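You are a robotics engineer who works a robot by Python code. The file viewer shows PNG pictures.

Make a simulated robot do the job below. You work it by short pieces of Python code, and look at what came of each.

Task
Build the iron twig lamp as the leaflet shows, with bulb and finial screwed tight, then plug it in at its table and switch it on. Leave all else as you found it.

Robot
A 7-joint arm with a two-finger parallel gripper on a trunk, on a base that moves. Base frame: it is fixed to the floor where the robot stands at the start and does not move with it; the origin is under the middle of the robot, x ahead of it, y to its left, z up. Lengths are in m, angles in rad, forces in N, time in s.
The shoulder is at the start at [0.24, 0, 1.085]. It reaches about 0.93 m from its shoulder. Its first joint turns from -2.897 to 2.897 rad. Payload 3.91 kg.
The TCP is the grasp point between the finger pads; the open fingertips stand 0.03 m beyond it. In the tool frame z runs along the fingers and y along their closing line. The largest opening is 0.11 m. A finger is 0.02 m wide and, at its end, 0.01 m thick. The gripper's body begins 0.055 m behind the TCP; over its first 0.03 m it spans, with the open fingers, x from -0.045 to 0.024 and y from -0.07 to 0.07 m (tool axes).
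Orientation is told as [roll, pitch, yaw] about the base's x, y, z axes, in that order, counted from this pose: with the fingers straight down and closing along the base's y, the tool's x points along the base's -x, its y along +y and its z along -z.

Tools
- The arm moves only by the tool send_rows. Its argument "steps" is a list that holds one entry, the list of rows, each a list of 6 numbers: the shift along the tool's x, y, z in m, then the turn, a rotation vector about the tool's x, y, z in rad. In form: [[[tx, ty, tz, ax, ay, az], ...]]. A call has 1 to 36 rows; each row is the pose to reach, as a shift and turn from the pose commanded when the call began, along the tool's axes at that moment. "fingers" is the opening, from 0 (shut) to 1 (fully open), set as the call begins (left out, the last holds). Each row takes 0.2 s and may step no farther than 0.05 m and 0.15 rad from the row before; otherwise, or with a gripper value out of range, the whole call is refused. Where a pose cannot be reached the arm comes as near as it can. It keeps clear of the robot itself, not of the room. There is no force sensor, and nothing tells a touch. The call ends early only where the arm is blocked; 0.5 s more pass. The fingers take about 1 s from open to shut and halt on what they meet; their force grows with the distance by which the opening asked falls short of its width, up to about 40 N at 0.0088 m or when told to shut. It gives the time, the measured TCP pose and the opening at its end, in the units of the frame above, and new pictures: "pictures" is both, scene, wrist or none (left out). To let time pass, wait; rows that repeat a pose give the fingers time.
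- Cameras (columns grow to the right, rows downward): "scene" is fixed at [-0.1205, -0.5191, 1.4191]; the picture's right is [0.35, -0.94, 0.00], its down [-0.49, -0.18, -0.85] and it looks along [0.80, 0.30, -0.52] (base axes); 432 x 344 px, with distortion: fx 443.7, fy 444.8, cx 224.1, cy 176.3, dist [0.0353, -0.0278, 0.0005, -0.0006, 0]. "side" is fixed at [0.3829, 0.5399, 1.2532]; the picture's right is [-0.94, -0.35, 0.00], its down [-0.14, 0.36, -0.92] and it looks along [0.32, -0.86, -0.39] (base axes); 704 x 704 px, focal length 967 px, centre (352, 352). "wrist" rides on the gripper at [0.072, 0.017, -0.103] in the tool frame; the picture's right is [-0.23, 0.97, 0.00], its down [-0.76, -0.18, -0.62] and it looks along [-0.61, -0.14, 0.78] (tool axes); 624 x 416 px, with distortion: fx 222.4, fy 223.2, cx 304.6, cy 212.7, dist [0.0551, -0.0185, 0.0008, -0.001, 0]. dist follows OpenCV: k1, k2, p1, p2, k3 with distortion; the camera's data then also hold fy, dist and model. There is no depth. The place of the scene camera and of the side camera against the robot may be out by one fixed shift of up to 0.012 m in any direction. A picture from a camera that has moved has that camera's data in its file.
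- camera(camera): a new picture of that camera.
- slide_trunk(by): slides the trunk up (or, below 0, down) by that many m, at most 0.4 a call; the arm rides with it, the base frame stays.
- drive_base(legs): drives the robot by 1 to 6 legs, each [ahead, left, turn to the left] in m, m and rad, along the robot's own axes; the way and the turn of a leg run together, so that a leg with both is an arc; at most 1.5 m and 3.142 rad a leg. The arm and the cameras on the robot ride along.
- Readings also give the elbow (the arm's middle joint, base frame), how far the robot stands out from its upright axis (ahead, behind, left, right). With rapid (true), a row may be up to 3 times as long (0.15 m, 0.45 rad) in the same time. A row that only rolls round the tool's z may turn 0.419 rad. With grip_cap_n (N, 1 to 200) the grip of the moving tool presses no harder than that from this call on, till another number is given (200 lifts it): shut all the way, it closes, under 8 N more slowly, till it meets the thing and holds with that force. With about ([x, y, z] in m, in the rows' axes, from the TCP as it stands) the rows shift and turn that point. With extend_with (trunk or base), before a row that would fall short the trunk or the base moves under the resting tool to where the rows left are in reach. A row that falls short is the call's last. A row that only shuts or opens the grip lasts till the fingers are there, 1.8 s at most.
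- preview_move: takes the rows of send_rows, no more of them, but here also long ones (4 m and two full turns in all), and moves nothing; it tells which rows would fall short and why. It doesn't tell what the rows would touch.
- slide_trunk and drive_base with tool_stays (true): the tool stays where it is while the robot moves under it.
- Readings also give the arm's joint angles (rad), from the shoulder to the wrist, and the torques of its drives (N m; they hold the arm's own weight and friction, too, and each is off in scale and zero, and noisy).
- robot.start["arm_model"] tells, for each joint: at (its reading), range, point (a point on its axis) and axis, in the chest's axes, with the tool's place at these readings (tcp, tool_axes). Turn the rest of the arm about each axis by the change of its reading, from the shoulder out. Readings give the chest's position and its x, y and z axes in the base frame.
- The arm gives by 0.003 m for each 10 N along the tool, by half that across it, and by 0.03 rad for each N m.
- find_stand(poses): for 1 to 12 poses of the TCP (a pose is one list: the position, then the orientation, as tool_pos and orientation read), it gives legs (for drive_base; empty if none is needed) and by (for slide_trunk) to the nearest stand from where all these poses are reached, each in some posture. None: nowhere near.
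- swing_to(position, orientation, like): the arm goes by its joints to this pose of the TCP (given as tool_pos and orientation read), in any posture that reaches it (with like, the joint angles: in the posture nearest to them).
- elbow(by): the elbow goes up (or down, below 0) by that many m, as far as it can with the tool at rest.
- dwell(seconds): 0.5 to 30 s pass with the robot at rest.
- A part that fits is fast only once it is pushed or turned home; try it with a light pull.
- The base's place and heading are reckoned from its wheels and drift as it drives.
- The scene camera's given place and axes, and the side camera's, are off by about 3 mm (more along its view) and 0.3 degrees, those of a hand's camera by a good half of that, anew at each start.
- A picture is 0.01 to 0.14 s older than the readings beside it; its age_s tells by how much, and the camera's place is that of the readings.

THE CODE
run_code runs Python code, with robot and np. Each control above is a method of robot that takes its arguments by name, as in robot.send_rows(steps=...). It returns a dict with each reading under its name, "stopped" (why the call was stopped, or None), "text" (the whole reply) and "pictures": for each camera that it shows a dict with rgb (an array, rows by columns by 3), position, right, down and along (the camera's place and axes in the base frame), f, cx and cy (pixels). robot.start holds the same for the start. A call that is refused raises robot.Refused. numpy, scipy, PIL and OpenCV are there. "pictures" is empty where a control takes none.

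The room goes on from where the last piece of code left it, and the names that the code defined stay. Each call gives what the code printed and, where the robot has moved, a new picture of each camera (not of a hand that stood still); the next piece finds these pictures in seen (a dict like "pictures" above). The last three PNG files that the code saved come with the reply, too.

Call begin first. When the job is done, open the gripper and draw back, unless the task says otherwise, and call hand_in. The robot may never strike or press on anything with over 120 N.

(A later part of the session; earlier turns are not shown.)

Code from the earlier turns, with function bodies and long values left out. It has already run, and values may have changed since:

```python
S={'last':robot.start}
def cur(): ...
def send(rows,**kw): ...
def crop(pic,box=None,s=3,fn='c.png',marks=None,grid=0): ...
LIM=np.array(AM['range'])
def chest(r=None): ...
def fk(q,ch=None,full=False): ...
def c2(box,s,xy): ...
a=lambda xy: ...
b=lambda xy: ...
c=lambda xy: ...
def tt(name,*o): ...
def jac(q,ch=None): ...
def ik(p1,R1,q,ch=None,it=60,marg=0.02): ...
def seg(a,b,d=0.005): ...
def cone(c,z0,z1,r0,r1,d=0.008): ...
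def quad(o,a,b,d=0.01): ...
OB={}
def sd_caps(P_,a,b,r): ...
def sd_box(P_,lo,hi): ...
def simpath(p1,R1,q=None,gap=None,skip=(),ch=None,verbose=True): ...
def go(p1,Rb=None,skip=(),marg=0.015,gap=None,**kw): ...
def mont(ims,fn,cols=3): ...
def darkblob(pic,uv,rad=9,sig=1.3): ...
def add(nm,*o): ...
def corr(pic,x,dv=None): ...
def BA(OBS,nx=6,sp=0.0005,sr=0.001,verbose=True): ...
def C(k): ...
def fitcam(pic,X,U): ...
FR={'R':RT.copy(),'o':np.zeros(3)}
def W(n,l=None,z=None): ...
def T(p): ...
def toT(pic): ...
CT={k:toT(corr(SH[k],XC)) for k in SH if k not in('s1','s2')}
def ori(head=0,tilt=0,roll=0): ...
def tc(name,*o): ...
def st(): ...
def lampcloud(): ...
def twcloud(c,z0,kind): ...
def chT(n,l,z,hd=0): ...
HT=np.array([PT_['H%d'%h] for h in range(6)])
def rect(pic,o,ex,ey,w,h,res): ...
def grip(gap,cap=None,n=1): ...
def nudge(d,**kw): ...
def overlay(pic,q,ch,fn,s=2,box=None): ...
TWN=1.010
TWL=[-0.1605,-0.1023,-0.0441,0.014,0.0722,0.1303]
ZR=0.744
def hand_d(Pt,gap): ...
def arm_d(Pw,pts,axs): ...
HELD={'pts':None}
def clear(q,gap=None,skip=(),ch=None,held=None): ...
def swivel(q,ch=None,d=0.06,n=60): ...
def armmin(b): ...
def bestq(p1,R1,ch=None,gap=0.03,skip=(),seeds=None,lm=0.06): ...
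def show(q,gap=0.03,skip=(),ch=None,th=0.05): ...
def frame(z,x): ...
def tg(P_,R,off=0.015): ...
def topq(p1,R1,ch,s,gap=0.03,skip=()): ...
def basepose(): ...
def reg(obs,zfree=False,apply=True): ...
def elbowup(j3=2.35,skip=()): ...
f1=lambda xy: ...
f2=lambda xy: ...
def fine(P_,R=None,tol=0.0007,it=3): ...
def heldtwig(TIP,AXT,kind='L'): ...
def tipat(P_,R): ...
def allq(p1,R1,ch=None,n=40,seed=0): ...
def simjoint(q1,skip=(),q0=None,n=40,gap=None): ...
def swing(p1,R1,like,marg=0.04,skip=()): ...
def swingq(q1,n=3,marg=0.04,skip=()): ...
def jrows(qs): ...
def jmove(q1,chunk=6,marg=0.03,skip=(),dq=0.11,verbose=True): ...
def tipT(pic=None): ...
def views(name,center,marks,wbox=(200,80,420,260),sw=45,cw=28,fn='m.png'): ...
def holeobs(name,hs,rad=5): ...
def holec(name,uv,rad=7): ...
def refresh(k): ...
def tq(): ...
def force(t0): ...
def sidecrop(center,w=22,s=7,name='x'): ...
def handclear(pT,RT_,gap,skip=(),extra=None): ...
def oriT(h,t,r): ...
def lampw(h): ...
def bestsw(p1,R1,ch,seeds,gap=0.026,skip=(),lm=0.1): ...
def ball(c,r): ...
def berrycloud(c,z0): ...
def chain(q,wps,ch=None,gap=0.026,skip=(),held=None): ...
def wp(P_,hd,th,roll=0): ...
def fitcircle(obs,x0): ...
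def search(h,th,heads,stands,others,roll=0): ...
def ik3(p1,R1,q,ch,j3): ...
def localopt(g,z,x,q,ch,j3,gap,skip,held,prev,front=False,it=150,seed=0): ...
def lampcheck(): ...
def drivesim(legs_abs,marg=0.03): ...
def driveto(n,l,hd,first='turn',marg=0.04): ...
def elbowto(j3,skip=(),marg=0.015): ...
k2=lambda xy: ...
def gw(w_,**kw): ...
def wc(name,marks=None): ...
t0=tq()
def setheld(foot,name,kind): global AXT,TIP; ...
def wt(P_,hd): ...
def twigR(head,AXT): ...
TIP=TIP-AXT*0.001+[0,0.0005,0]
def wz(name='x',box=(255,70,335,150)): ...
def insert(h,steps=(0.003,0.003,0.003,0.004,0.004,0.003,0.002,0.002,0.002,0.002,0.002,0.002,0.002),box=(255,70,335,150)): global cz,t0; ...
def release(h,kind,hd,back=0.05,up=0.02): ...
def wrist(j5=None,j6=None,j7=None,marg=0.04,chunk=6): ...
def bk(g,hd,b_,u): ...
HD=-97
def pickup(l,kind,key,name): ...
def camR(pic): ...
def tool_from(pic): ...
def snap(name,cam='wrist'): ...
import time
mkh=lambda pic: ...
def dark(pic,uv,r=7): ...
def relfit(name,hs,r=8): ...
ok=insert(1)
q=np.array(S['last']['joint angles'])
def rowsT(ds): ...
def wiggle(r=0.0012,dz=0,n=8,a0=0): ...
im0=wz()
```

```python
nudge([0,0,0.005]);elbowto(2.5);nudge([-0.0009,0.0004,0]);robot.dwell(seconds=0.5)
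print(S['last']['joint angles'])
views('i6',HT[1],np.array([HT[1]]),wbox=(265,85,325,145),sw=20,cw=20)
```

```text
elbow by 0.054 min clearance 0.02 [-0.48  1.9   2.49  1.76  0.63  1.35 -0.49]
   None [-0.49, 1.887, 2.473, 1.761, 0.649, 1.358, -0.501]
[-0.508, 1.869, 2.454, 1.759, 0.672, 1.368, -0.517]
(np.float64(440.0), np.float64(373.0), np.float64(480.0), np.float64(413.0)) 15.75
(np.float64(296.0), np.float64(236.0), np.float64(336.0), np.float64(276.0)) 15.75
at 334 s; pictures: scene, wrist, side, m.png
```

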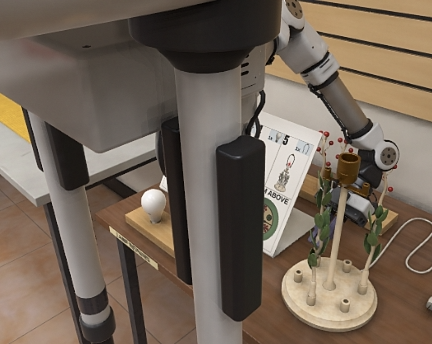

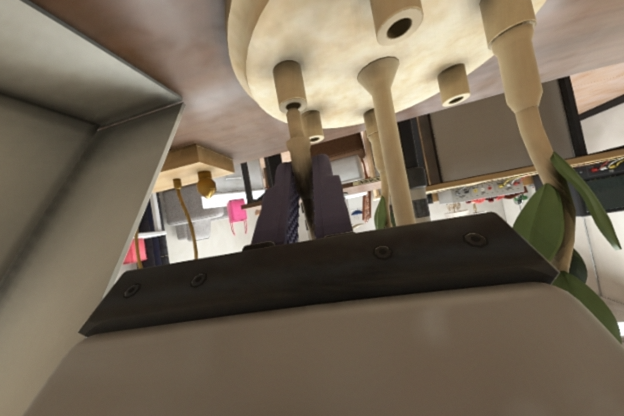

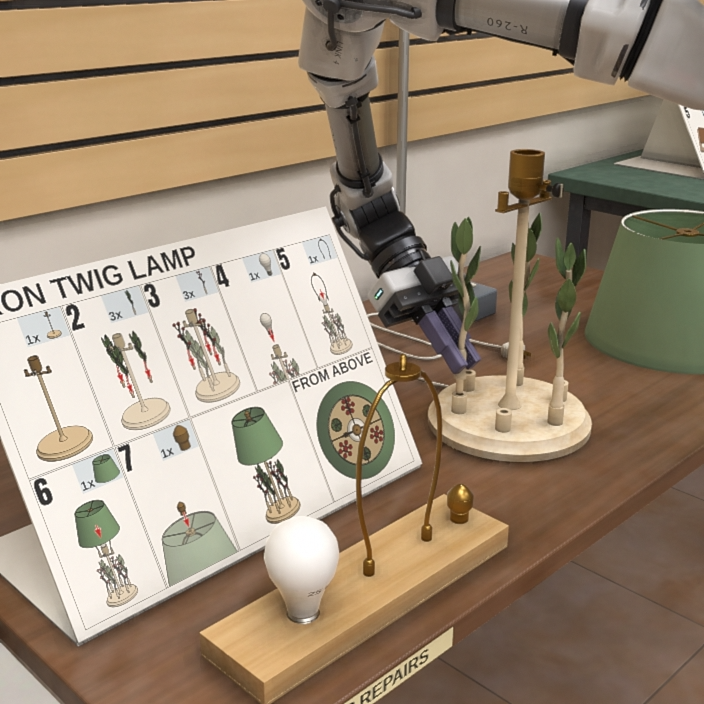

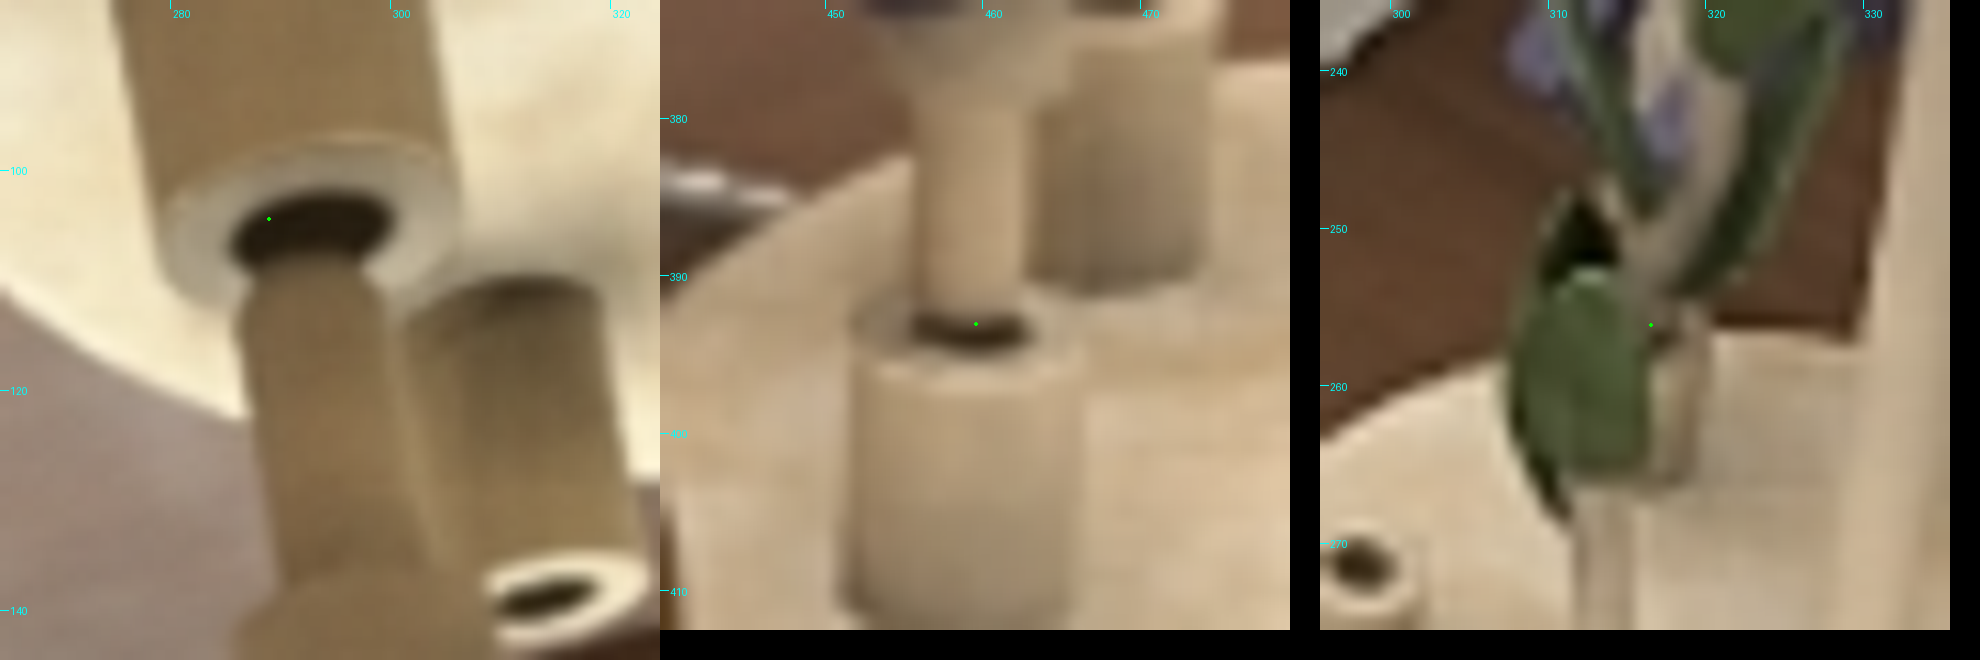

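```python
def helix(dz,r=0.0006,n=12,turns=2,c=(0,0)):
    ds=[[c[0],c[1],0]]+[[c[0]+r*np.cos(a),c[1]+r*np.sin(a),-dz*(i+1)/n] for i,a in enumerate(np.linspace(0,2*np.pi*turns,n,endpoint=False))]+[[c[0],c[1],-dz]];return send(rowsT(ds))
t0=tq();im0=wz();helix(0.006,c=(0.0006,-0.0008));print(tipT()[0]-HT[1],force(t0)[0],S['last']['joint angles'],clear(np.array(S['last']['joint angles']))['fore']);mont([im0,wz()],'m.png',2)
```

```text
[-0.0002 -0.001   0.0011] [0.6 1.1 8.5] [-0.649, 1.726, 2.246, 1.754, 0.855, 1.517, -0.668] (0.02, 'leaflet')
at 337 s; pictures: scene, wrist, side, m.png
```

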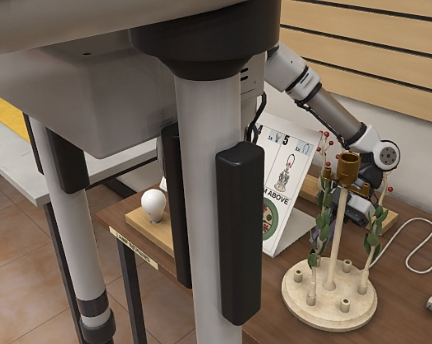

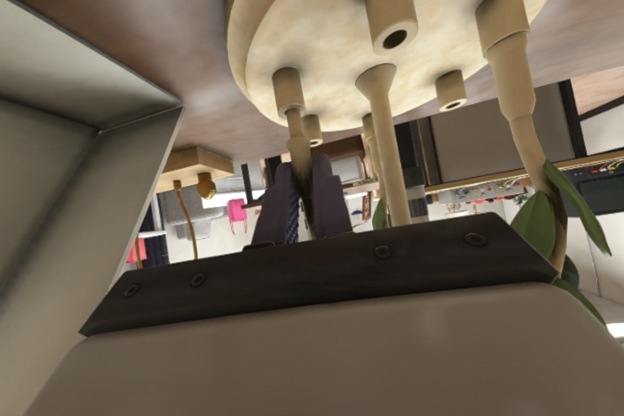

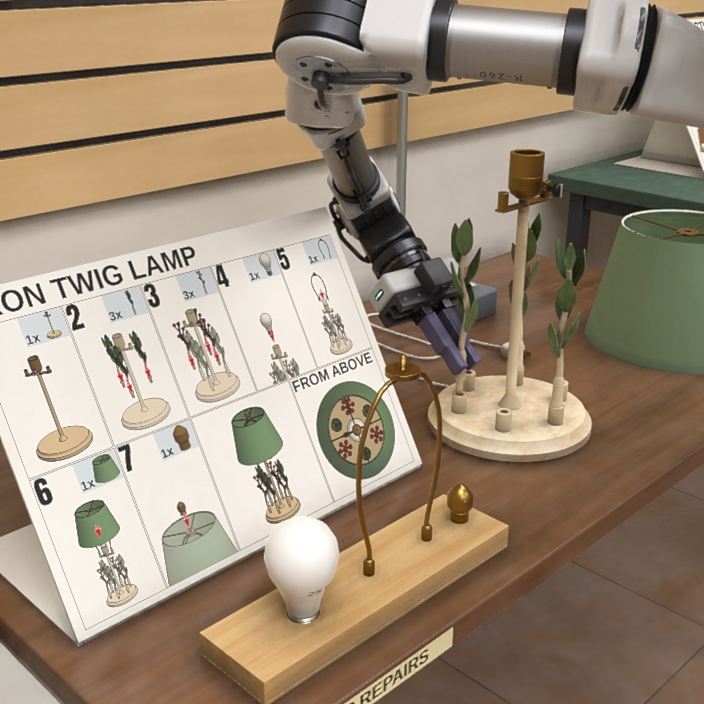

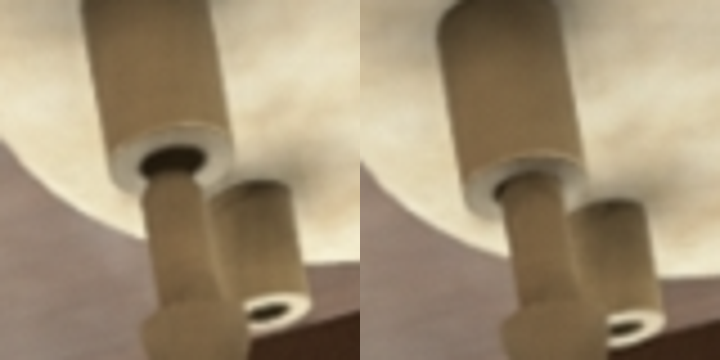

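```python
views('i7',HT[1],np.array([HT[1]]),wbox=(275,95,310,130),sw=12,cw=20)
crop(CT['i7c'],(290,60,410,180),7,'a.png',None,10)
```

```text
(np.float64(448.0), np.float64(381.0), np.float64(472.0), np.float64(405.0)) 26.25
(np.float64(296.0), np.float64(236.0), np.float64(336.0), np.float64(276.0)) 15.75
at 337 s; pictures: m.png, a.png
```

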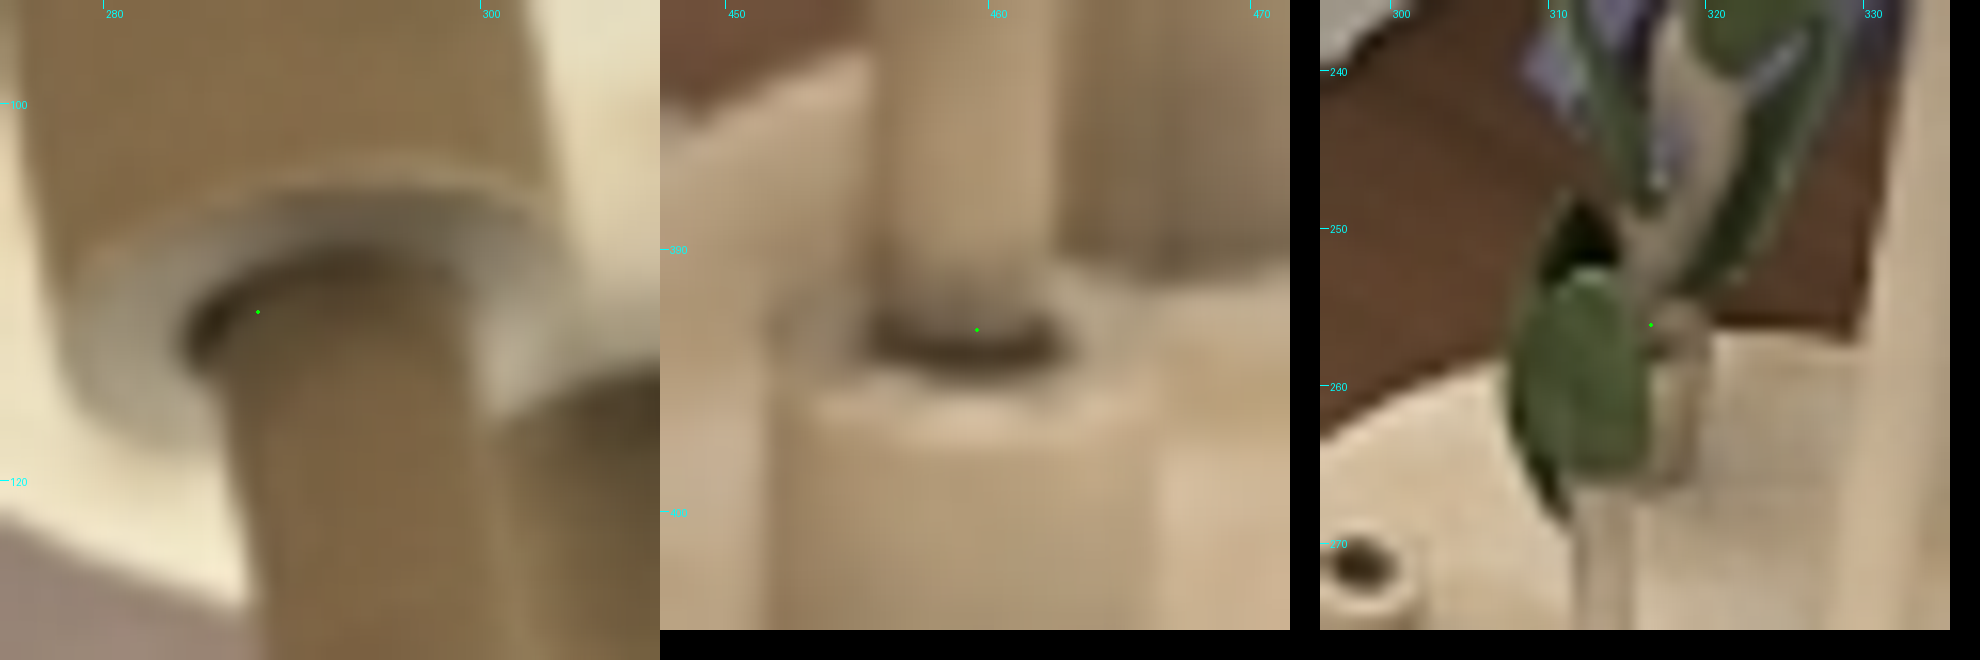

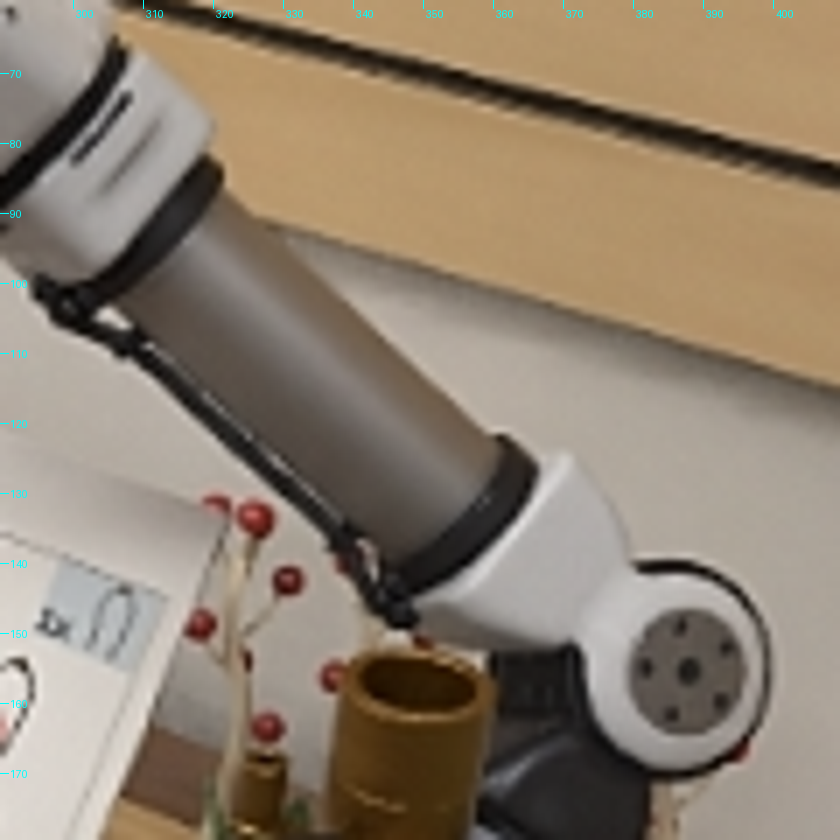

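```python
send(rowsT([[0,0,0.004],[0,0,0.004],[-0.0009,0.0010,0.004],[-0.0009,0.0010,0.004]]));t0=tq();im0=wz()
nudge([0,0,-0.005],step=0.001);print(tipT()[0]-HT[1],force(t0)[0],S['last']['joint angles'],clear(np.array(S['last']['joint angles']))['fore']);mont([im0,wz()],'a.png',2)
views('i7',HT[1],np.array([HT[1]]),wbox=(275,95,310,130),sw=12,cw=20)
```

```text
[-0.0032  0.0002 -0.0042] [-0.5  0.7  2.1] [-0.653, 1.723, 2.253, 1.759, 0.862, 1.506, -0.667] (0.017, 'leaflet')
(np.float64(448.0), np.float64(381.0), np.float64(472.0), np.float64(405.0)) 26.25
(np.float64(296.0), np.float64(236.0), np.float64(336.0), np.float64(276.0)) 15.75
at 339 s; pictures: scene, wrist, side, a.png, m.png
```

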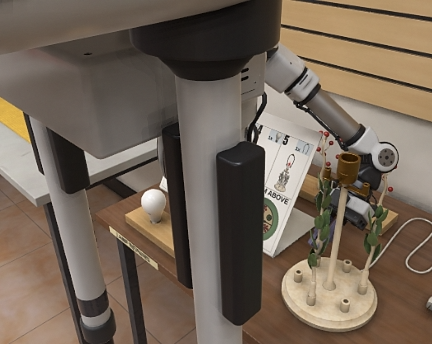

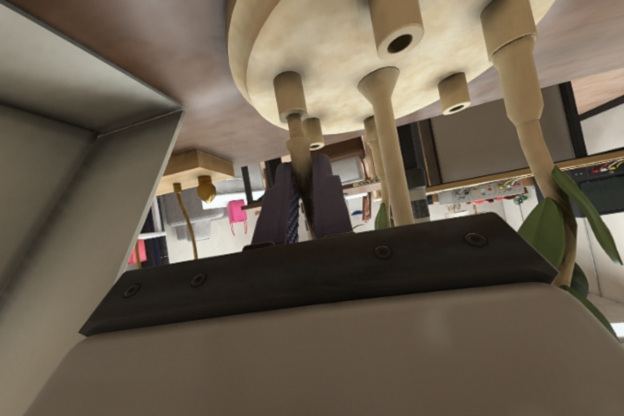

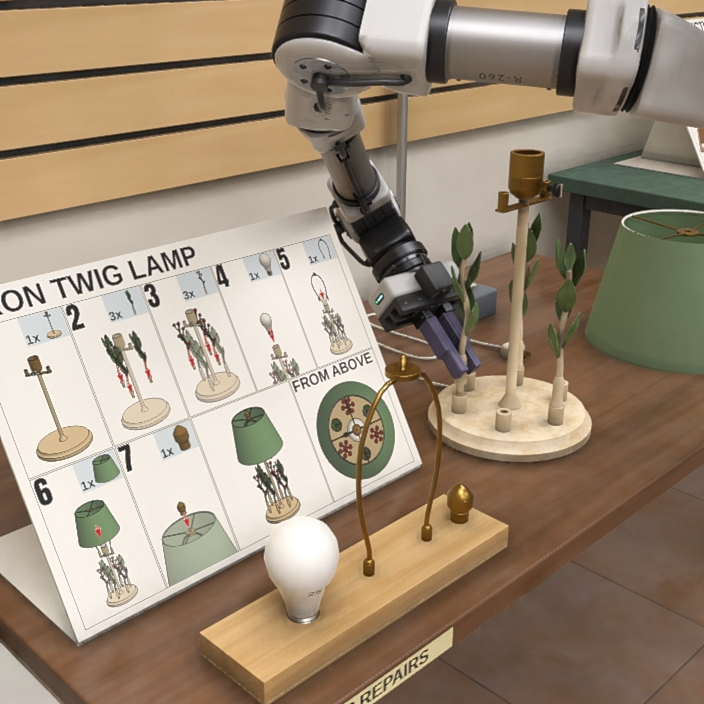

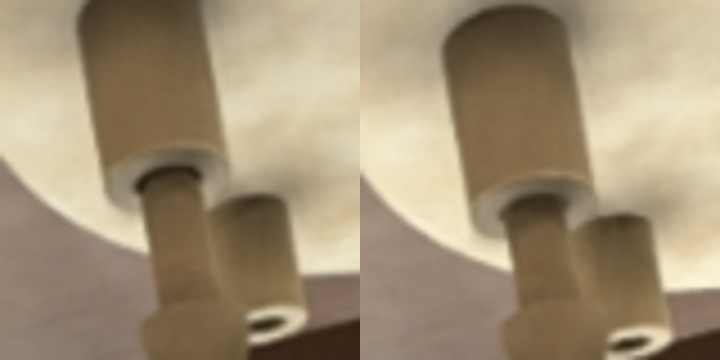

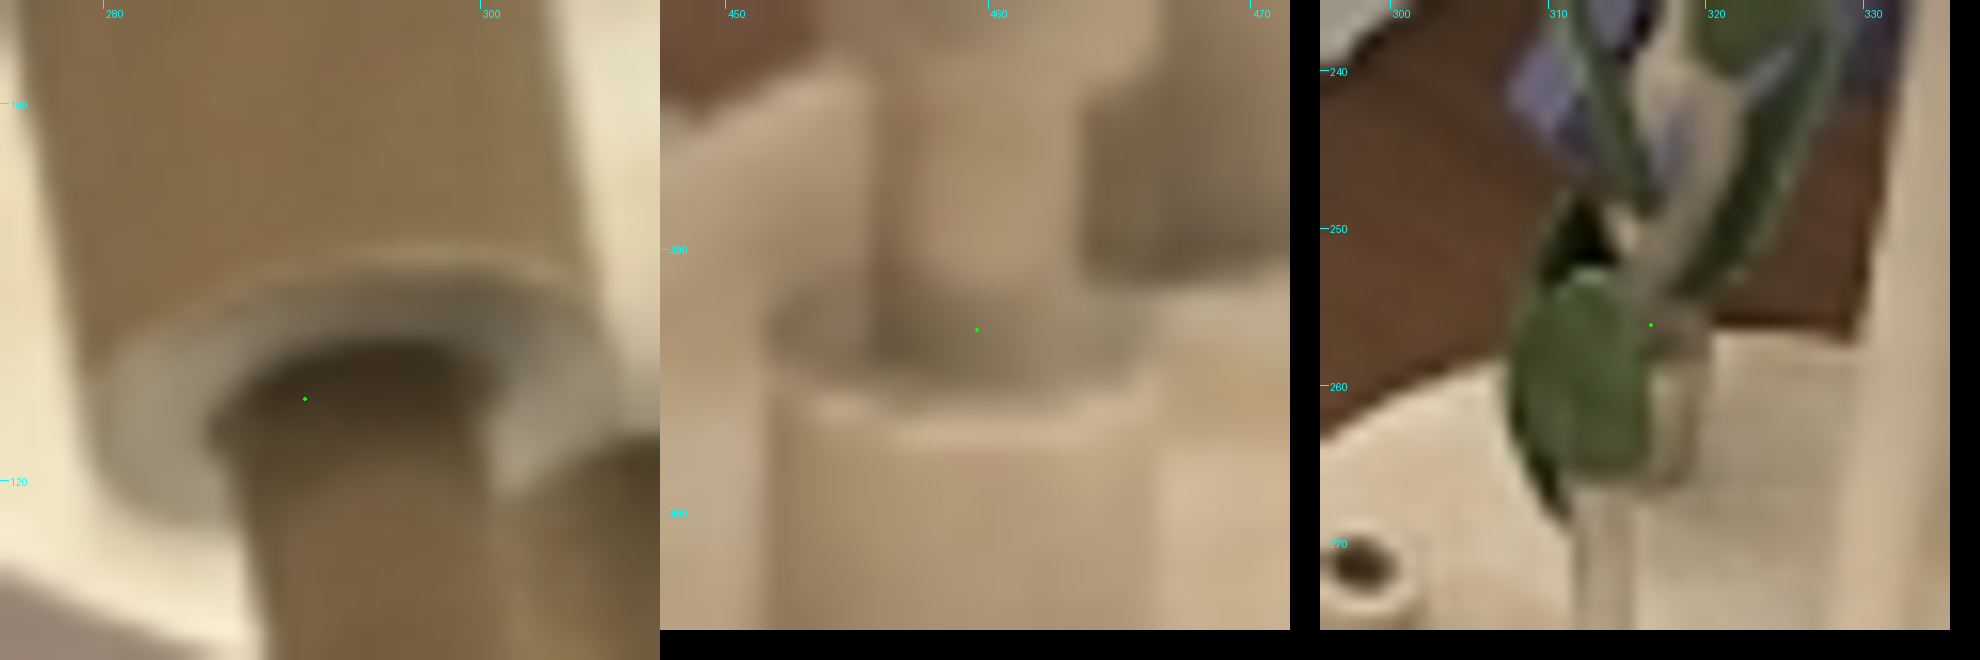

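```python
def spin(a,ptool,n=None,dz=0.0,**kw):
    """turn the commanded pose about the vertical through the tool point ptool"""
    p,R=cur();v=R.T@np.array([0,0,1.]);n=n or max(1,int(np.ceil(abs(a)/0.05)))
    return send([list(map(float,np.r_[v*dz*(i+1)/n,v*a*(i+1)/n])) for i in range(n)],about=list(map(float,ptool)),**kw)
spin(np.radians(-5),TIP,3);print(clear(np.array(S['last']['joint angles'])),force(t0)[0])
def push(h,steps=(0.004,0.004,0.003,0.002,0.002,0.002,0.002,0.002,0.002,0.002),box=(255,70,335,150),Fm=14):
    ims=[wz(box=box)];cz=0
    for dz in steps:
        nudge([0,0,-dz],step=0.004);cz+=dz;F=force(t0)[0];d=tipT()[0]-HT[h];c_=clear(np.array(S['last']['joint angles']))
        print(round(cz,4),d,F,c_.get('fore'));ims.append(wz(box=box))
        if d[2]>-0.012 and (F[2]>9 or np.hypot(*F[:2])>9): print('HELD UP');break
        if F[2]>Fm: break
    mont(ims,'m.png',5)
push(1)
```

```text
{'finger': (0.033, 'lamp'), 'body': (0.015, 'T5'), 'cam': (0.089, 'table'), 'wrist': (0.043, 'tw1'), 'upper': (0.175, 'lamp'), 'elbow': (0.165, 'leaflet'), 'fore': (0.026, 'leaflet'), 'held': (0.024, 'lamp')} [-0.  -0.4  0.8]
0.004 [-0.0018  0.     -0.0082] [0.2 0.5 1. ] (0.023, 'leaflet')
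0.008 [-0.0025  0.0004 -0.0111] [ 1.5 -0.3  1.2] (0.021, 'leaflet')
0.011 [-0.0023  0.0003 -0.0157] [ 0.5 -0.1  1.2] (0.018, 'leaflet')
0.013 [-0.0032 -0.0004 -0.0159] [-0.5  0.5  1.5] (0.018, 'leaflet')
0.015 [-0.0023  0.0005 -0.0184] [-0.1  0.2  1.9] (0.016, 'leaflet')
0.017 [-0.002   0.0003 -0.0182] [ 0.5 -1.5 11.1] (0.017, 'leaflet')
0.019 [-0.002   0.0003 -0.0182] [ 0.1 -1.  17.5] (0.017, 'leaflet')
at 344 s; pictures: scene, wrist, side, m.png
```

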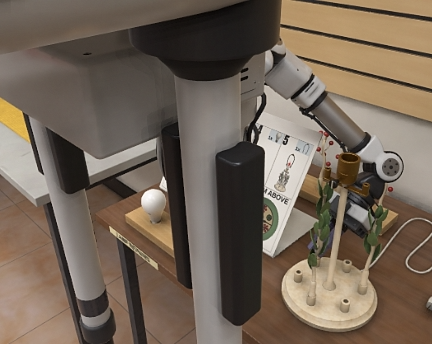

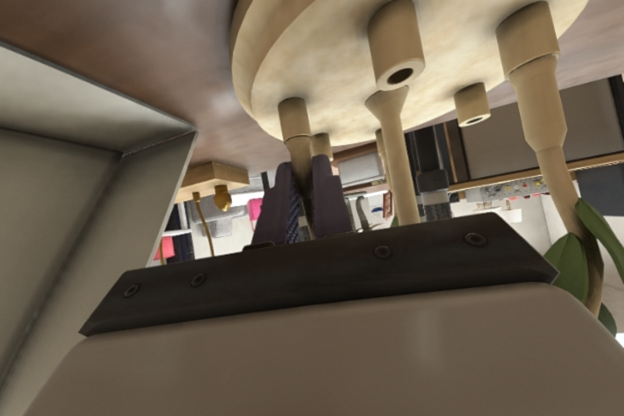

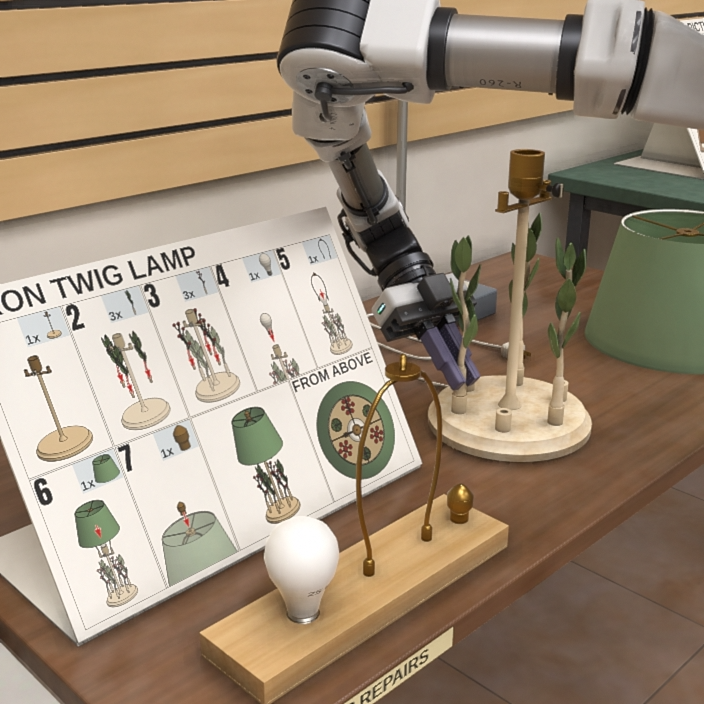

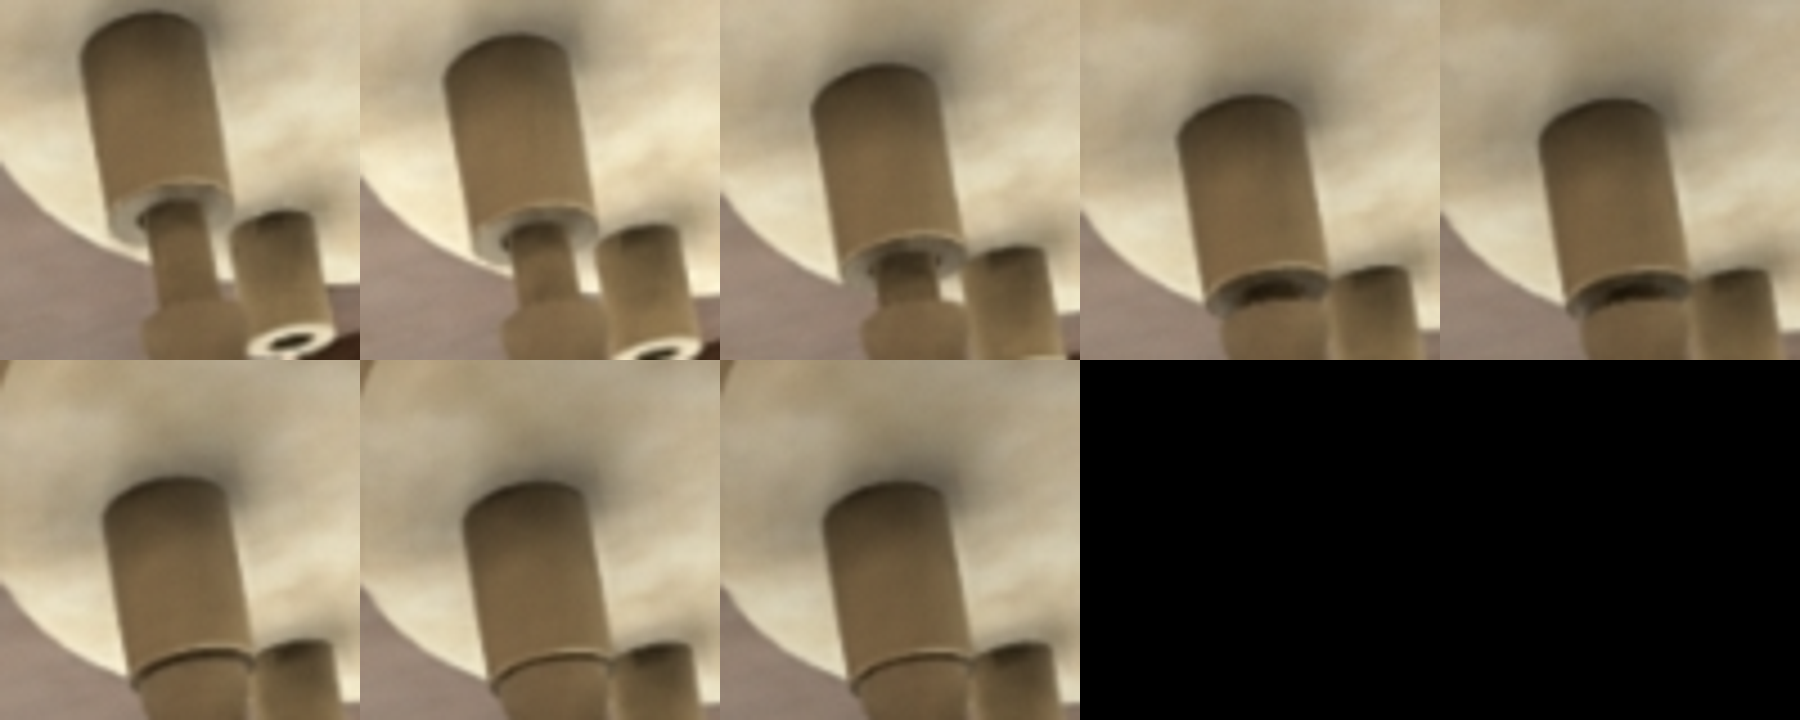

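```python
def letgo(h,kind,hd,ease=0.004,back=0.035,up=0.03):
    nudge([0,0,ease]);print(force(t0)[0]);grip(0.027);HELD['pts']=None
    p,R=cur();d=np.array([-np.cos(np.radians(hd))*back,-np.sin(np.radians(hd))*back,up])
    gw((T(p)+d,R),marg=0.008,step=0.015)
    OB['T%d'%h]=twcloud(HT[h][:2],HT[h][2],kind);robot.dwell(seconds=0.5);return wz('x',(230,30,390,190))
im=letgo(1,'L',169);im.save('a.png')
p,R=cur();q=np.array(S['last']['joint angles']);print(T(p),clear(q))
chain(q,[(T(p)+[0.015,0,0.06],R),(T(p)+[0.025,0,0.25],R)],gap=0.027)
```

```text
[ 0.9 -2.3  4. ]
[ 0.794 -0.164  0.833] [-0.579, 1.726, 2.227, 1.653, 0.862, 1.604, -0.592] {'body': (0.031, 'T5'), 'wrist': (0.024, 'tw1'), 'fore': (0.023, 'tw1')}
[ 0.7942 -0.1638  0.8333] {'finger': (0.013, 'T1'), 'body': (0.031, 'T5'), 'cam': (0.061, 'tw1'), 'wrist': (0.024, 'tw1'), 'upper': (0.172, 'lamp'), 'elbow': (0.163, 'leaflet'), 'fore': (0.023, 'tw1')}
ok   [ 0.809 -0.164  0.893] [-0.6   1.82  2.16  1.65  0.79  1.69 -0.58] elb [0.75 0.03 1.22] {'finger': (0.004, 'T1'), 'body': (0.034, 'T5'), 'wrist': (0.03, 'tw1'), 'fore': (0.029, 'tw1')}
ok   [ 0.819 -0.164  1.083] [-0.68  2.12  1.94  1.66  0.55  1.95 -0.58] elb [0.71 0.02 1.32] {'finger': (0.011, 'T1'), 'cam': (0.034, 'tw1')}
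at 347 s; pictures: scene, wrist, side, a.png
```

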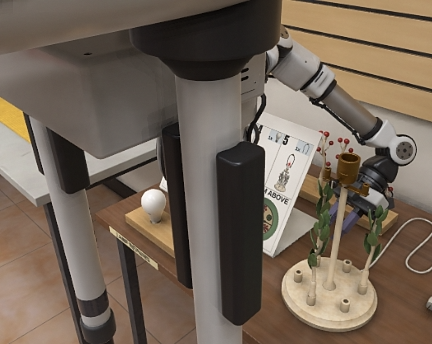

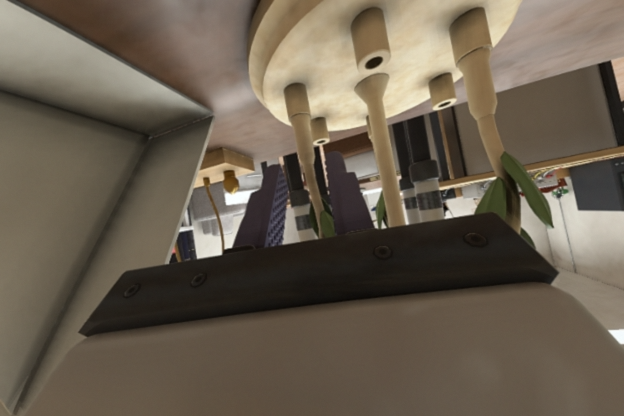

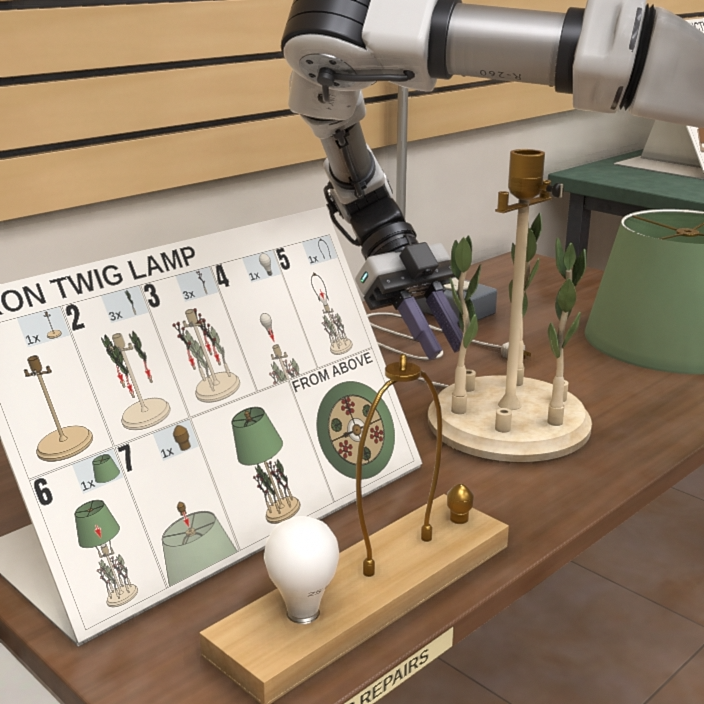

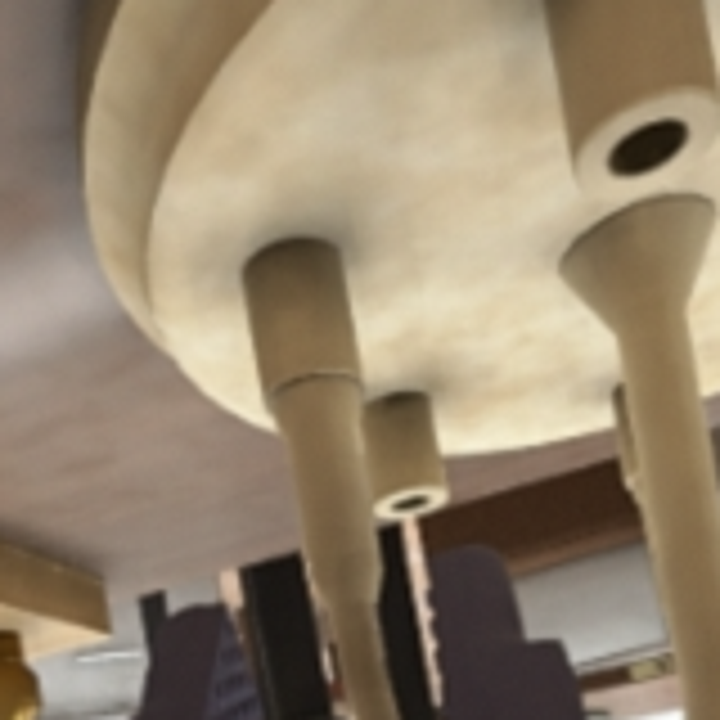

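```python
p,R=cur();P0=T(p)
gw((P0+[0.018,-0.003,0.022],R),marg=0.008,step=0.015);gw((P0+[0.03,-0.003,0.10],R),marg=0.01);gw((P0+[0.04,-0.003,0.26],R),marg=0.012)
q=np.array(S['last']['joint angles'])
qs=chain(q,[(np.array([0.88,-0.30,1.12]),ori(-110,50,0))],gap=0.027)
chA=chT(0.205,0.13,1.15,0.245)
g4=np.array([TWN,TWL[3],ZR+0.024])
q0,ok=ik(W([0.91,0.14,1.12]),ori(-97,50,0),qs[-1],chA,100)
qs=chain(q0,[wp(bk(g4,HD,0.07,0.2),HD,50)],ch=chA,gap=0.027)
Q=swivel(qs[-1],chA,0.1,30);q1=Q[int(np.argmin([abs(x[2]-2.3) for x in Q]))]
qs=chain(q1,[wp(bk(g4,HD,0.055,0.07),HD,50),wp(bk(g4,HD,0.04,0.025),HD,50),wp(g4,HD,50)],ch=chA,skip=['rack2'])
for x in swivel(qs[-1],chA,0.15,5): print(np.round(x,2),{k:v for k,v in clear(x,0.027,['rack2'],chA).items() if v[0]<0.06})
```

```text
[ 0.811 -0.168  0.855] [-0.564, 1.752, 2.199, 1.611, 0.833, 1.655, -0.578] {'finger': (0.013, 'T1'), 'wrist': (0.029, 'tw1'), 'fore': (0.032, 'tw1')}
[ 0.824 -0.168  0.933] [-0.597, 1.876, 2.107, 1.634, 0.742, 1.761, -0.583] {'finger': (0.026, 'T1'), 'cam': (0.033, 'tw1')}
[ 0.837 -0.166  1.096] [-0.654, 2.107, 1.936, 1.587, 0.552, 2.0, -0.578] {}
ok   [ 0.88 -0.3   1.12] [-0.89  2.14  1.78  1.8   0.11  1.06 -1.6 ] elb [0.66 0.07 1.34] {}
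ok   [1.02  0.096 0.979] [-0.46  1.83  2.02  1.35  0.24  1.05 -1.52] elb [0.73 0.39 1.23] {}
ok   [1.018 0.082 0.849] [-0.28  1.73  2.35  1.25 -0.04  0.92 -1.21] elb [0.76 0.35 1.18] {'finger': (0.021, 'tw4')}
ok   [1.016 0.067 0.804] [-0.24  1.64  2.36  1.18 -0.02  0.89 -1.18] elb [0.77 0.34 1.15] {'finger': (0.017, 'tw4')}
ok   [1.012 0.027 0.779] [-0.18  1.59  2.36  1.16 -0.03  0.83 -1.19] elb [0.78 0.31 1.13] {'finger': (0.003, 'tw4'), 'body': (0.011, 'tw4'), 'fore': (0.018, 'leaflet')}
[-0.31  1.4   2.02  1.16  0.52  0.89 -1.48] {'finger': (0.004, 'tw4'), 'body': (0.011, 'tw4'), 'cam': (0.05, 'table'), 'fore': (-0.024, 'leaflet')}
[-0.29  1.45  2.09  1.16  0.41  0.86 -1.43] {'finger': (0.004, 'tw4'), 'body': (0.011, 'tw4'), 'cam': (0.05, 'table'), 'fore': (-0.015, 'leaflet')}
[-0.26  1.49  2.16  1.16  0.3   0.85 -1.37] {'finger': (0.004, 'tw4'), 'body': (0.011, 'tw4'), 'cam': (0.05, 'table'), 'fore': (-0.006, 'leaflet')}
[-0.24  1.52  2.22  1.16  0.19  0.84 -1.31] {'finger': (0.004, 'tw4'), 'body': (0.011, 'tw4'), 'cam': (0.05, 'table'), 'fore': (0.002, 'leaflet')}
[-0.21  1.56  2.29  1.16  0.08  0.83 -1.25] {'finger': (0.004, 'tw4'), 'body': (0.011, 'tw4'), 'cam': (0.05, 'table'), 'fore': (0.01, 'leaflet')}
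[-0.18  1.59  2.36  1.16 -0.03  0.83 -1.19] {'finger': (0.004, 'tw4'), 'body': (0.011, 'tw4'), 'cam': (0.05, 'table'), 'fore': (0.018, 'leaflet')}
[-0.14  1.62  2.43  1.16 -0.14  0.83 -1.13] {'finger': (0.004, 'tw4'), 'body': (0.011, 'tw4'), 'cam': (0.05, 'table'), 'fore': (0.025, 'leaflet')}
[-0.11  1.65  2.5   1.16 -0.24  0.84 -1.07] {'finger': (0.004, 'tw4'), 'body': (0.011, 'tw4'), 'cam': (0.05, 'table'), 'fore': (0.031, 'leaflet')}
at 350 s; pictures: scene, wrist, side
```

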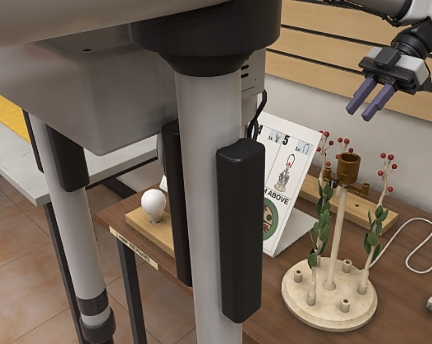

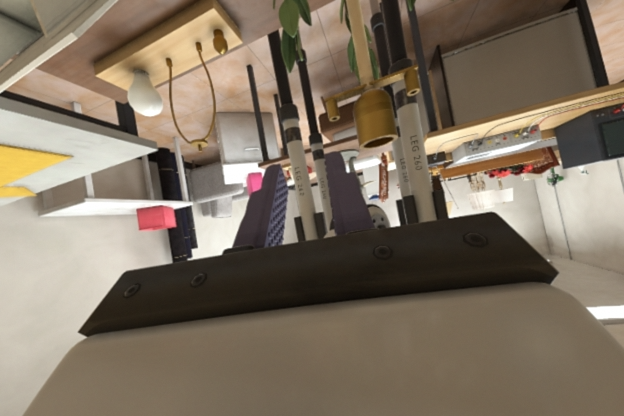

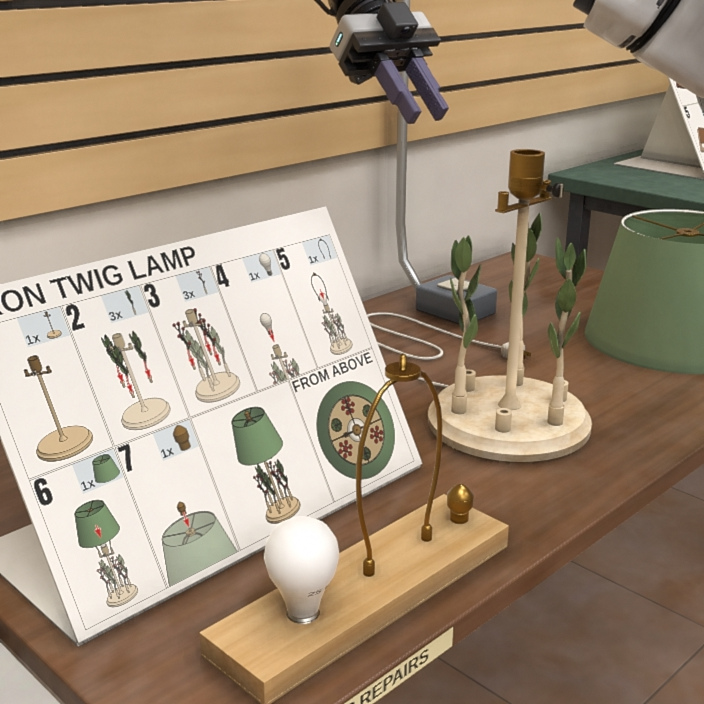

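```python
def soft_ok(x): return np.minimum(x-LIM[:,0],LIM[:,1]-x).min()>0.30
def bestsoft(P1,R1,ch,seeds,gap=0.027,skip=(),keys=('fore','upper','wrist','elbow','cam')):
    best=None
    for s in seeds:
        q,ok=ik(W(P1),R1,s,ch,100)
        if not ok:continue
        for x in swivel(q,ch,0.08,30):
            if not soft_ok(x):continue
            c_=clear(x,gap,skip,ch);m=min((v[0],k,v[1]) for k,v in c_.items() if k in keys)
            if best is None or m[0]>best[0][0]:best=(m,np.round(x,2),c_.get('body'))
    return best
for i in(3,2):
  g=np.array([TWN,TWL[i],ZR+0.024])
  for hd,th in((-97,50),(-103,50),(-108,50),(-103,46)):
    for s in((0.205,0.13,0.245),(0.205,0.0,0.1),(0.205,-0.15,0)):
        print(i+1,hd,th,s,bestsoft(*wp(g,hd,th),chT(s[0],s[1],1.165,s[2]),[[-0.18,1.59,2.36,1.16,-0.03,0.83,-1.19]],skip=['rack2']+(['tw4'] if i==2 else [])))
```

```text
4 -97 50 (0.205, 0.13, 0.245) ((0.007, 'fore', 'leaflet'), array([-0.21,  1.5 ,  2.26,  1.13,  0.15,  0.84, -1.27]), (0.011, 'tw4'))
4 -97 50 (0.205, 0.0, 0.1) ((-0.0, 'fore', 'leaflet'), array([-0.59,  1.49,  2.26,  1.04,  0.22,  1.08, -1.14]), (0.011, 'tw4'))
4 -97 50 (0.205, -0.15, 0) ((-0.027, 'fore', 'leaflet'), array([-0.67,  1.32,  2.26,  0.37,  0.24,  1.59, -0.92]), (0.011, 'tw4'))
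4 -103 50 (0.205, 0.13, 0.245) ((0.008, 'fore', 'leaflet'), array([-0.17,  1.48,  2.25,  1.02,  0.18,  0.97, -1.22]), (0.01, 'tw4'))
4 -103 50 (0.205, 0.0, 0.1) ((-0.004, 'fore', 'leaflet'), array([-0.54,  1.46,  2.25,  0.93,  0.25,  1.2 , -1.08]), (0.01, 'tw4'))
4 -103 50 (0.205, -0.15, 0) None
4 -108 50 (0.205, 0.13, 0.245) ((0.009, 'fore', 'leaflet'), array([-0.13,  1.46,  2.24,  0.93,  0.2 ,  1.08, -1.18]), (0.009, 'tw4'))
4 -108 50 (0.205, 0.0, 0.1) ((-0.004, 'fore', 'leaflet'), array([-0.49,  1.44,  2.24,  0.83,  0.28,  1.31, -1.04]), (0.009, 'tw4'))
4 -108 50 (0.205, -0.15, 0) None
4 -103 46 (0.205, 0.13, 0.245) ((0.017, 'fore', 'leaflet'), array([-0.17,  1.51,  2.24,  1.07,  0.26,  0.92, -1.29]), (0.006, 'tw4'))
4 -103 46 (0.205, 0.0, 0.1) ((0.007, 'fore', 'leaflet'), array([-0.55,  1.49,  2.24,  1.  ,  0.33,  1.14, -1.14]), (0.006, 'tw4'))
4 -103 46 (0.205, -0.15, 0) None
3 -97 50 (0.205, 0.13, 0.245) ((0.009, 'fore', 'leaflet'), array([-0.11,  1.49,  2.24,  1.11,  0.14,  0.78, -1.32]), (0.011, 'tw3'))
3 -97 50 (0.205, 0.0, 0.1) ((0.002, 'fore', 'leaflet'), array([-0.53,  1.5 ,  2.25,  1.11,  0.21,  0.97, -1.19]), (0.011, 'tw3'))
3 -97 50 (0.205, -0.15, 0) ((-0.017, 'fore', 'leaflet'), array([-0.76,  1.41,  2.23,  0.75,  0.29,  1.36, -1.03]), (0.011, 'tw3'))
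3 -103 50 (0.205, 0.13, 0.245) ((0.011, 'fore', 'leaflet'), array([-0.07,  1.47,  2.23,  1.  ,  0.17,  0.91, -1.28]), (0.01, 'tw3'))
3 -103 50 (0.205, 0.0, 0.1) ((0.001, 'fore', 'leaflet'), array([-0.48,  1.48,  2.24,  1.01,  0.24,  1.1 , -1.14]), (0.01, 'tw3'))
3 -103 50 (0.205, -0.15, 0) ((-0.02, 'fore', 'leaflet'), array([-0.67,  1.37,  2.21,  0.59,  0.32,  1.5 , -0.95]), (0.01, 'tw3'))
3 -108 50 (0.205, 0.13, 0.245) ((0.011, 'fore', 'leaflet'), array([-0.03,  1.45,  2.22,  0.9 ,  0.19,  1.03, -1.23]), (0.009, 'tw3'))
3 -108 50 (0.205, 0.0, 0.1) ((0.002, 'fore', 'leaflet'), array([-0.44,  1.45,  2.23,  0.92,  0.27,  1.2 , -1.1 ]), (0.009, 'tw3'))
3 -108 50 (0.205, -0.15, 0) ((-0.026, 'fore', 'leaflet'), array([-0.57,  1.33,  2.26,  0.38,  0.29,  1.64, -0.87]), (0.009, 'tw3'))
3 -103 46 (0.205, 0.13, 0.245) ((0.019, 'fore', 'leaflet'), array([-0.06,  1.5 ,  2.23,  1.04,  0.25,  0.87, -1.35]), (0.006, 'tw3'))
3 -103 46 (0.205, 0.0, 0.1) ((0.011, 'fore', 'leaflet'), array([-0.49,  1.5 ,  2.24,  1.07,  0.32,  1.04, -1.21]), (0.006, 'tw3'))
3 -103 46 (0.205, -0.15, 0) ((-0.004, 'fore', 'leaflet'), array([-0.7 ,  1.43,  2.25,  0.71,  0.34,  1.4 , -0.99]), (0.006, 'tw3'))
at 350 s; pictures: none, as the robot has not moved
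```

```python
t_=time.time()
SEEDS=[[-0.2,1.6,2.0,1.7,j5,j6,j7] for j5,j6 in[(-0.3,-1),(0.8,1.2),(-1.5,1.2),(1.5,-1.2)] for j7 in(-2,0,2)]
def scan(P_,hds,stands,skip=(),th=50,top=4,fn=None):
    res=[]
    for hd in hds:
        P1,R1=wp(P_,hd,th) if fn is None else fn(hd)
        for s in stands:
            ch=chT(s[0],s[1],1.165,s[2]);seen_=[];sd=[]
            for s0 in SEEDS:
                q,ok=ik(W(P1),R1,s0,ch,60)
                if ok and not any(np.sign(q[5])==np.sign(x[5]) and abs(q[6]-x[6])<2 and np.sign(q[2])==np.sign(x[2]) for x in sd): sd.append(q)
            b_=bestsoft(P1,R1,ch,sd,skip=skip)
            if b_ is not None: res.append((b_[0][0],hd,s,b_))
    res.sort(key=lambda r_:-r_[0])
    for r_ in res[:top]:print('  ',*r_[1:])
    return res
ST=[(0.2,-0.3,0),(0.2,-0.45,0),(0.2,-0.6,0),(0.1,-0.6,0)]
for i,sk in((0,[]),(2,['tw1']),(3,['tw1','tw3'])):
    print('twig',i+1);res=scan(np.array([TWN,TWL[i],ZR+0.024]),(60,75,90),ST,skip=['rack2']+sk,top=6)
print(time.time()-t_)
```

```text
twig 1
   60 (0.2, -0.3, 0) ((0.049, 'cam', 'table'), array([-0.7 ,  1.51,  2.2 ,  1.62, -0.7 , -1.46, -2.31]), (0.015, 'tw1'))
   75 (0.2, -0.3, 0) ((0.049, 'cam', 'table'), array([-0.56,  1.55,  2.26,  1.45,  2.17,  1.5 ,  0.69]), (0.013, 'tw1'))
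   90 (0.2, -0.6, 0) ((0.049, 'cam', 'table'), array([-0.83,  1.43,  2.19,  0.89, -0.93, -1.23, -2.03]), (0.013, 'tw1'))
   75 (0.2, -0.6, 0) ((0.041, 'elbow', 'shade'), array([-0.85,  0.68,  0.67,  1.13,  0.37, -1.26, -1.14]), (0.013, 'tw1'))
   60 (0.1, -0.6, 0) ((0.038, 'fore', 'T5'), array([-0.62,  0.89,  0.45,  0.68,  0.33, -0.91, -0.97]), (0.015, 'tw1'))
   90 (0.2, -0.3, 0) ((0.029, 'elbow', 'lamp'), array([-0.48,  1.51,  2.23,  1.25, -1.14, -1.6 , -2.5 ]), (0.013, 'tw1'))
twig 3
   90 (0.2, -0.3, 0) ((0.043, 'fore', 'leaflet'), array([-0.65,  1.52,  2.26,  1.22,  2.09,  1.47,  0.77]), (0.013, 'tw3'))
   75 (0.2, -0.3, 0) ((0.037, 'fore', 'leaflet'), array([-0.76,  1.55,  2.26,  1.42,  2.29,  1.38,  0.83]), (0.013, 'tw3'))
   60 (0.2, -0.3, 0) ((0.031, 'fore', 'leaflet'), array([-0.89,  1.55,  2.24,  1.57, -0.63, -1.27, -2.2 ]), (0.015, 'tw3'))
   60 (0.2, -0.45, 0) ((0.008, 'fore', 'lamp'), array([-1.05,  1.53,  2.25,  1.35,  2.53,  0.98,  1.15]), (0.015, 'tw3'))
   75 (0.2, -0.6, 0) ((0.008, 'fore', 'lamp'), array([-0.91,  1.4 ,  2.26,  0.66, -0.96, -0.8 , -1.7 ]), (0.013, 'tw3'))
   75 (0.2, -0.45, 0) ((0.003, 'fore', 'lamp'), array([-0.94,  1.51,  2.23,  1.21, -0.78, -1.15, -2.07]), (0.013, 'tw3'))
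twig 4
   90 (0.2, -0.3, 0) ((0.018, 'fore', 'leaflet'), array([-0.72,  1.51,  2.27,  1.16, -1.02, -1.4 , -2.29]), (0.013, 'tw4'))
   60 (0.2, -0.45, 0) ((0.017, 'fore', 'lamp'), array([-1.08,  1.51,  2.24,  1.21, -0.63, -0.86, -1.89]), (0.015, 'tw4'))
   75 (0.2, -0.45, 0) ((0.011, 'fore', 'lamp'), array([-0.97,  1.47,  2.22,  1.06, -0.78, -1.04, -1.95]), (0.013, 'tw4'))
   60 (0.2, -0.3, 0) ((0.006, 'fore', 'leaflet'), array([-1.2 ,  0.84,  1.49,  1.51,  0.02, -1.39, -1.39]), (0.015, 'tw4'))
   75 (0.2, -0.3, 0) ((0.005, 'fore', 'leaflet'), array([-1.04,  0.97,  1.53,  1.36, -0.1 , -1.57, -1.68]), (0.013, 'tw4'))
   90 (0.2, -0.45, 0) ((-0.014, 'elbow', 'lamp'), array([-0.81,  1.44,  2.26,  0.8 , -1.  , -1.16, -1.99]), (0.013, 'tw4'))
21.34458827972412
at 350 s; pictures: none, as the robot has not moved
```

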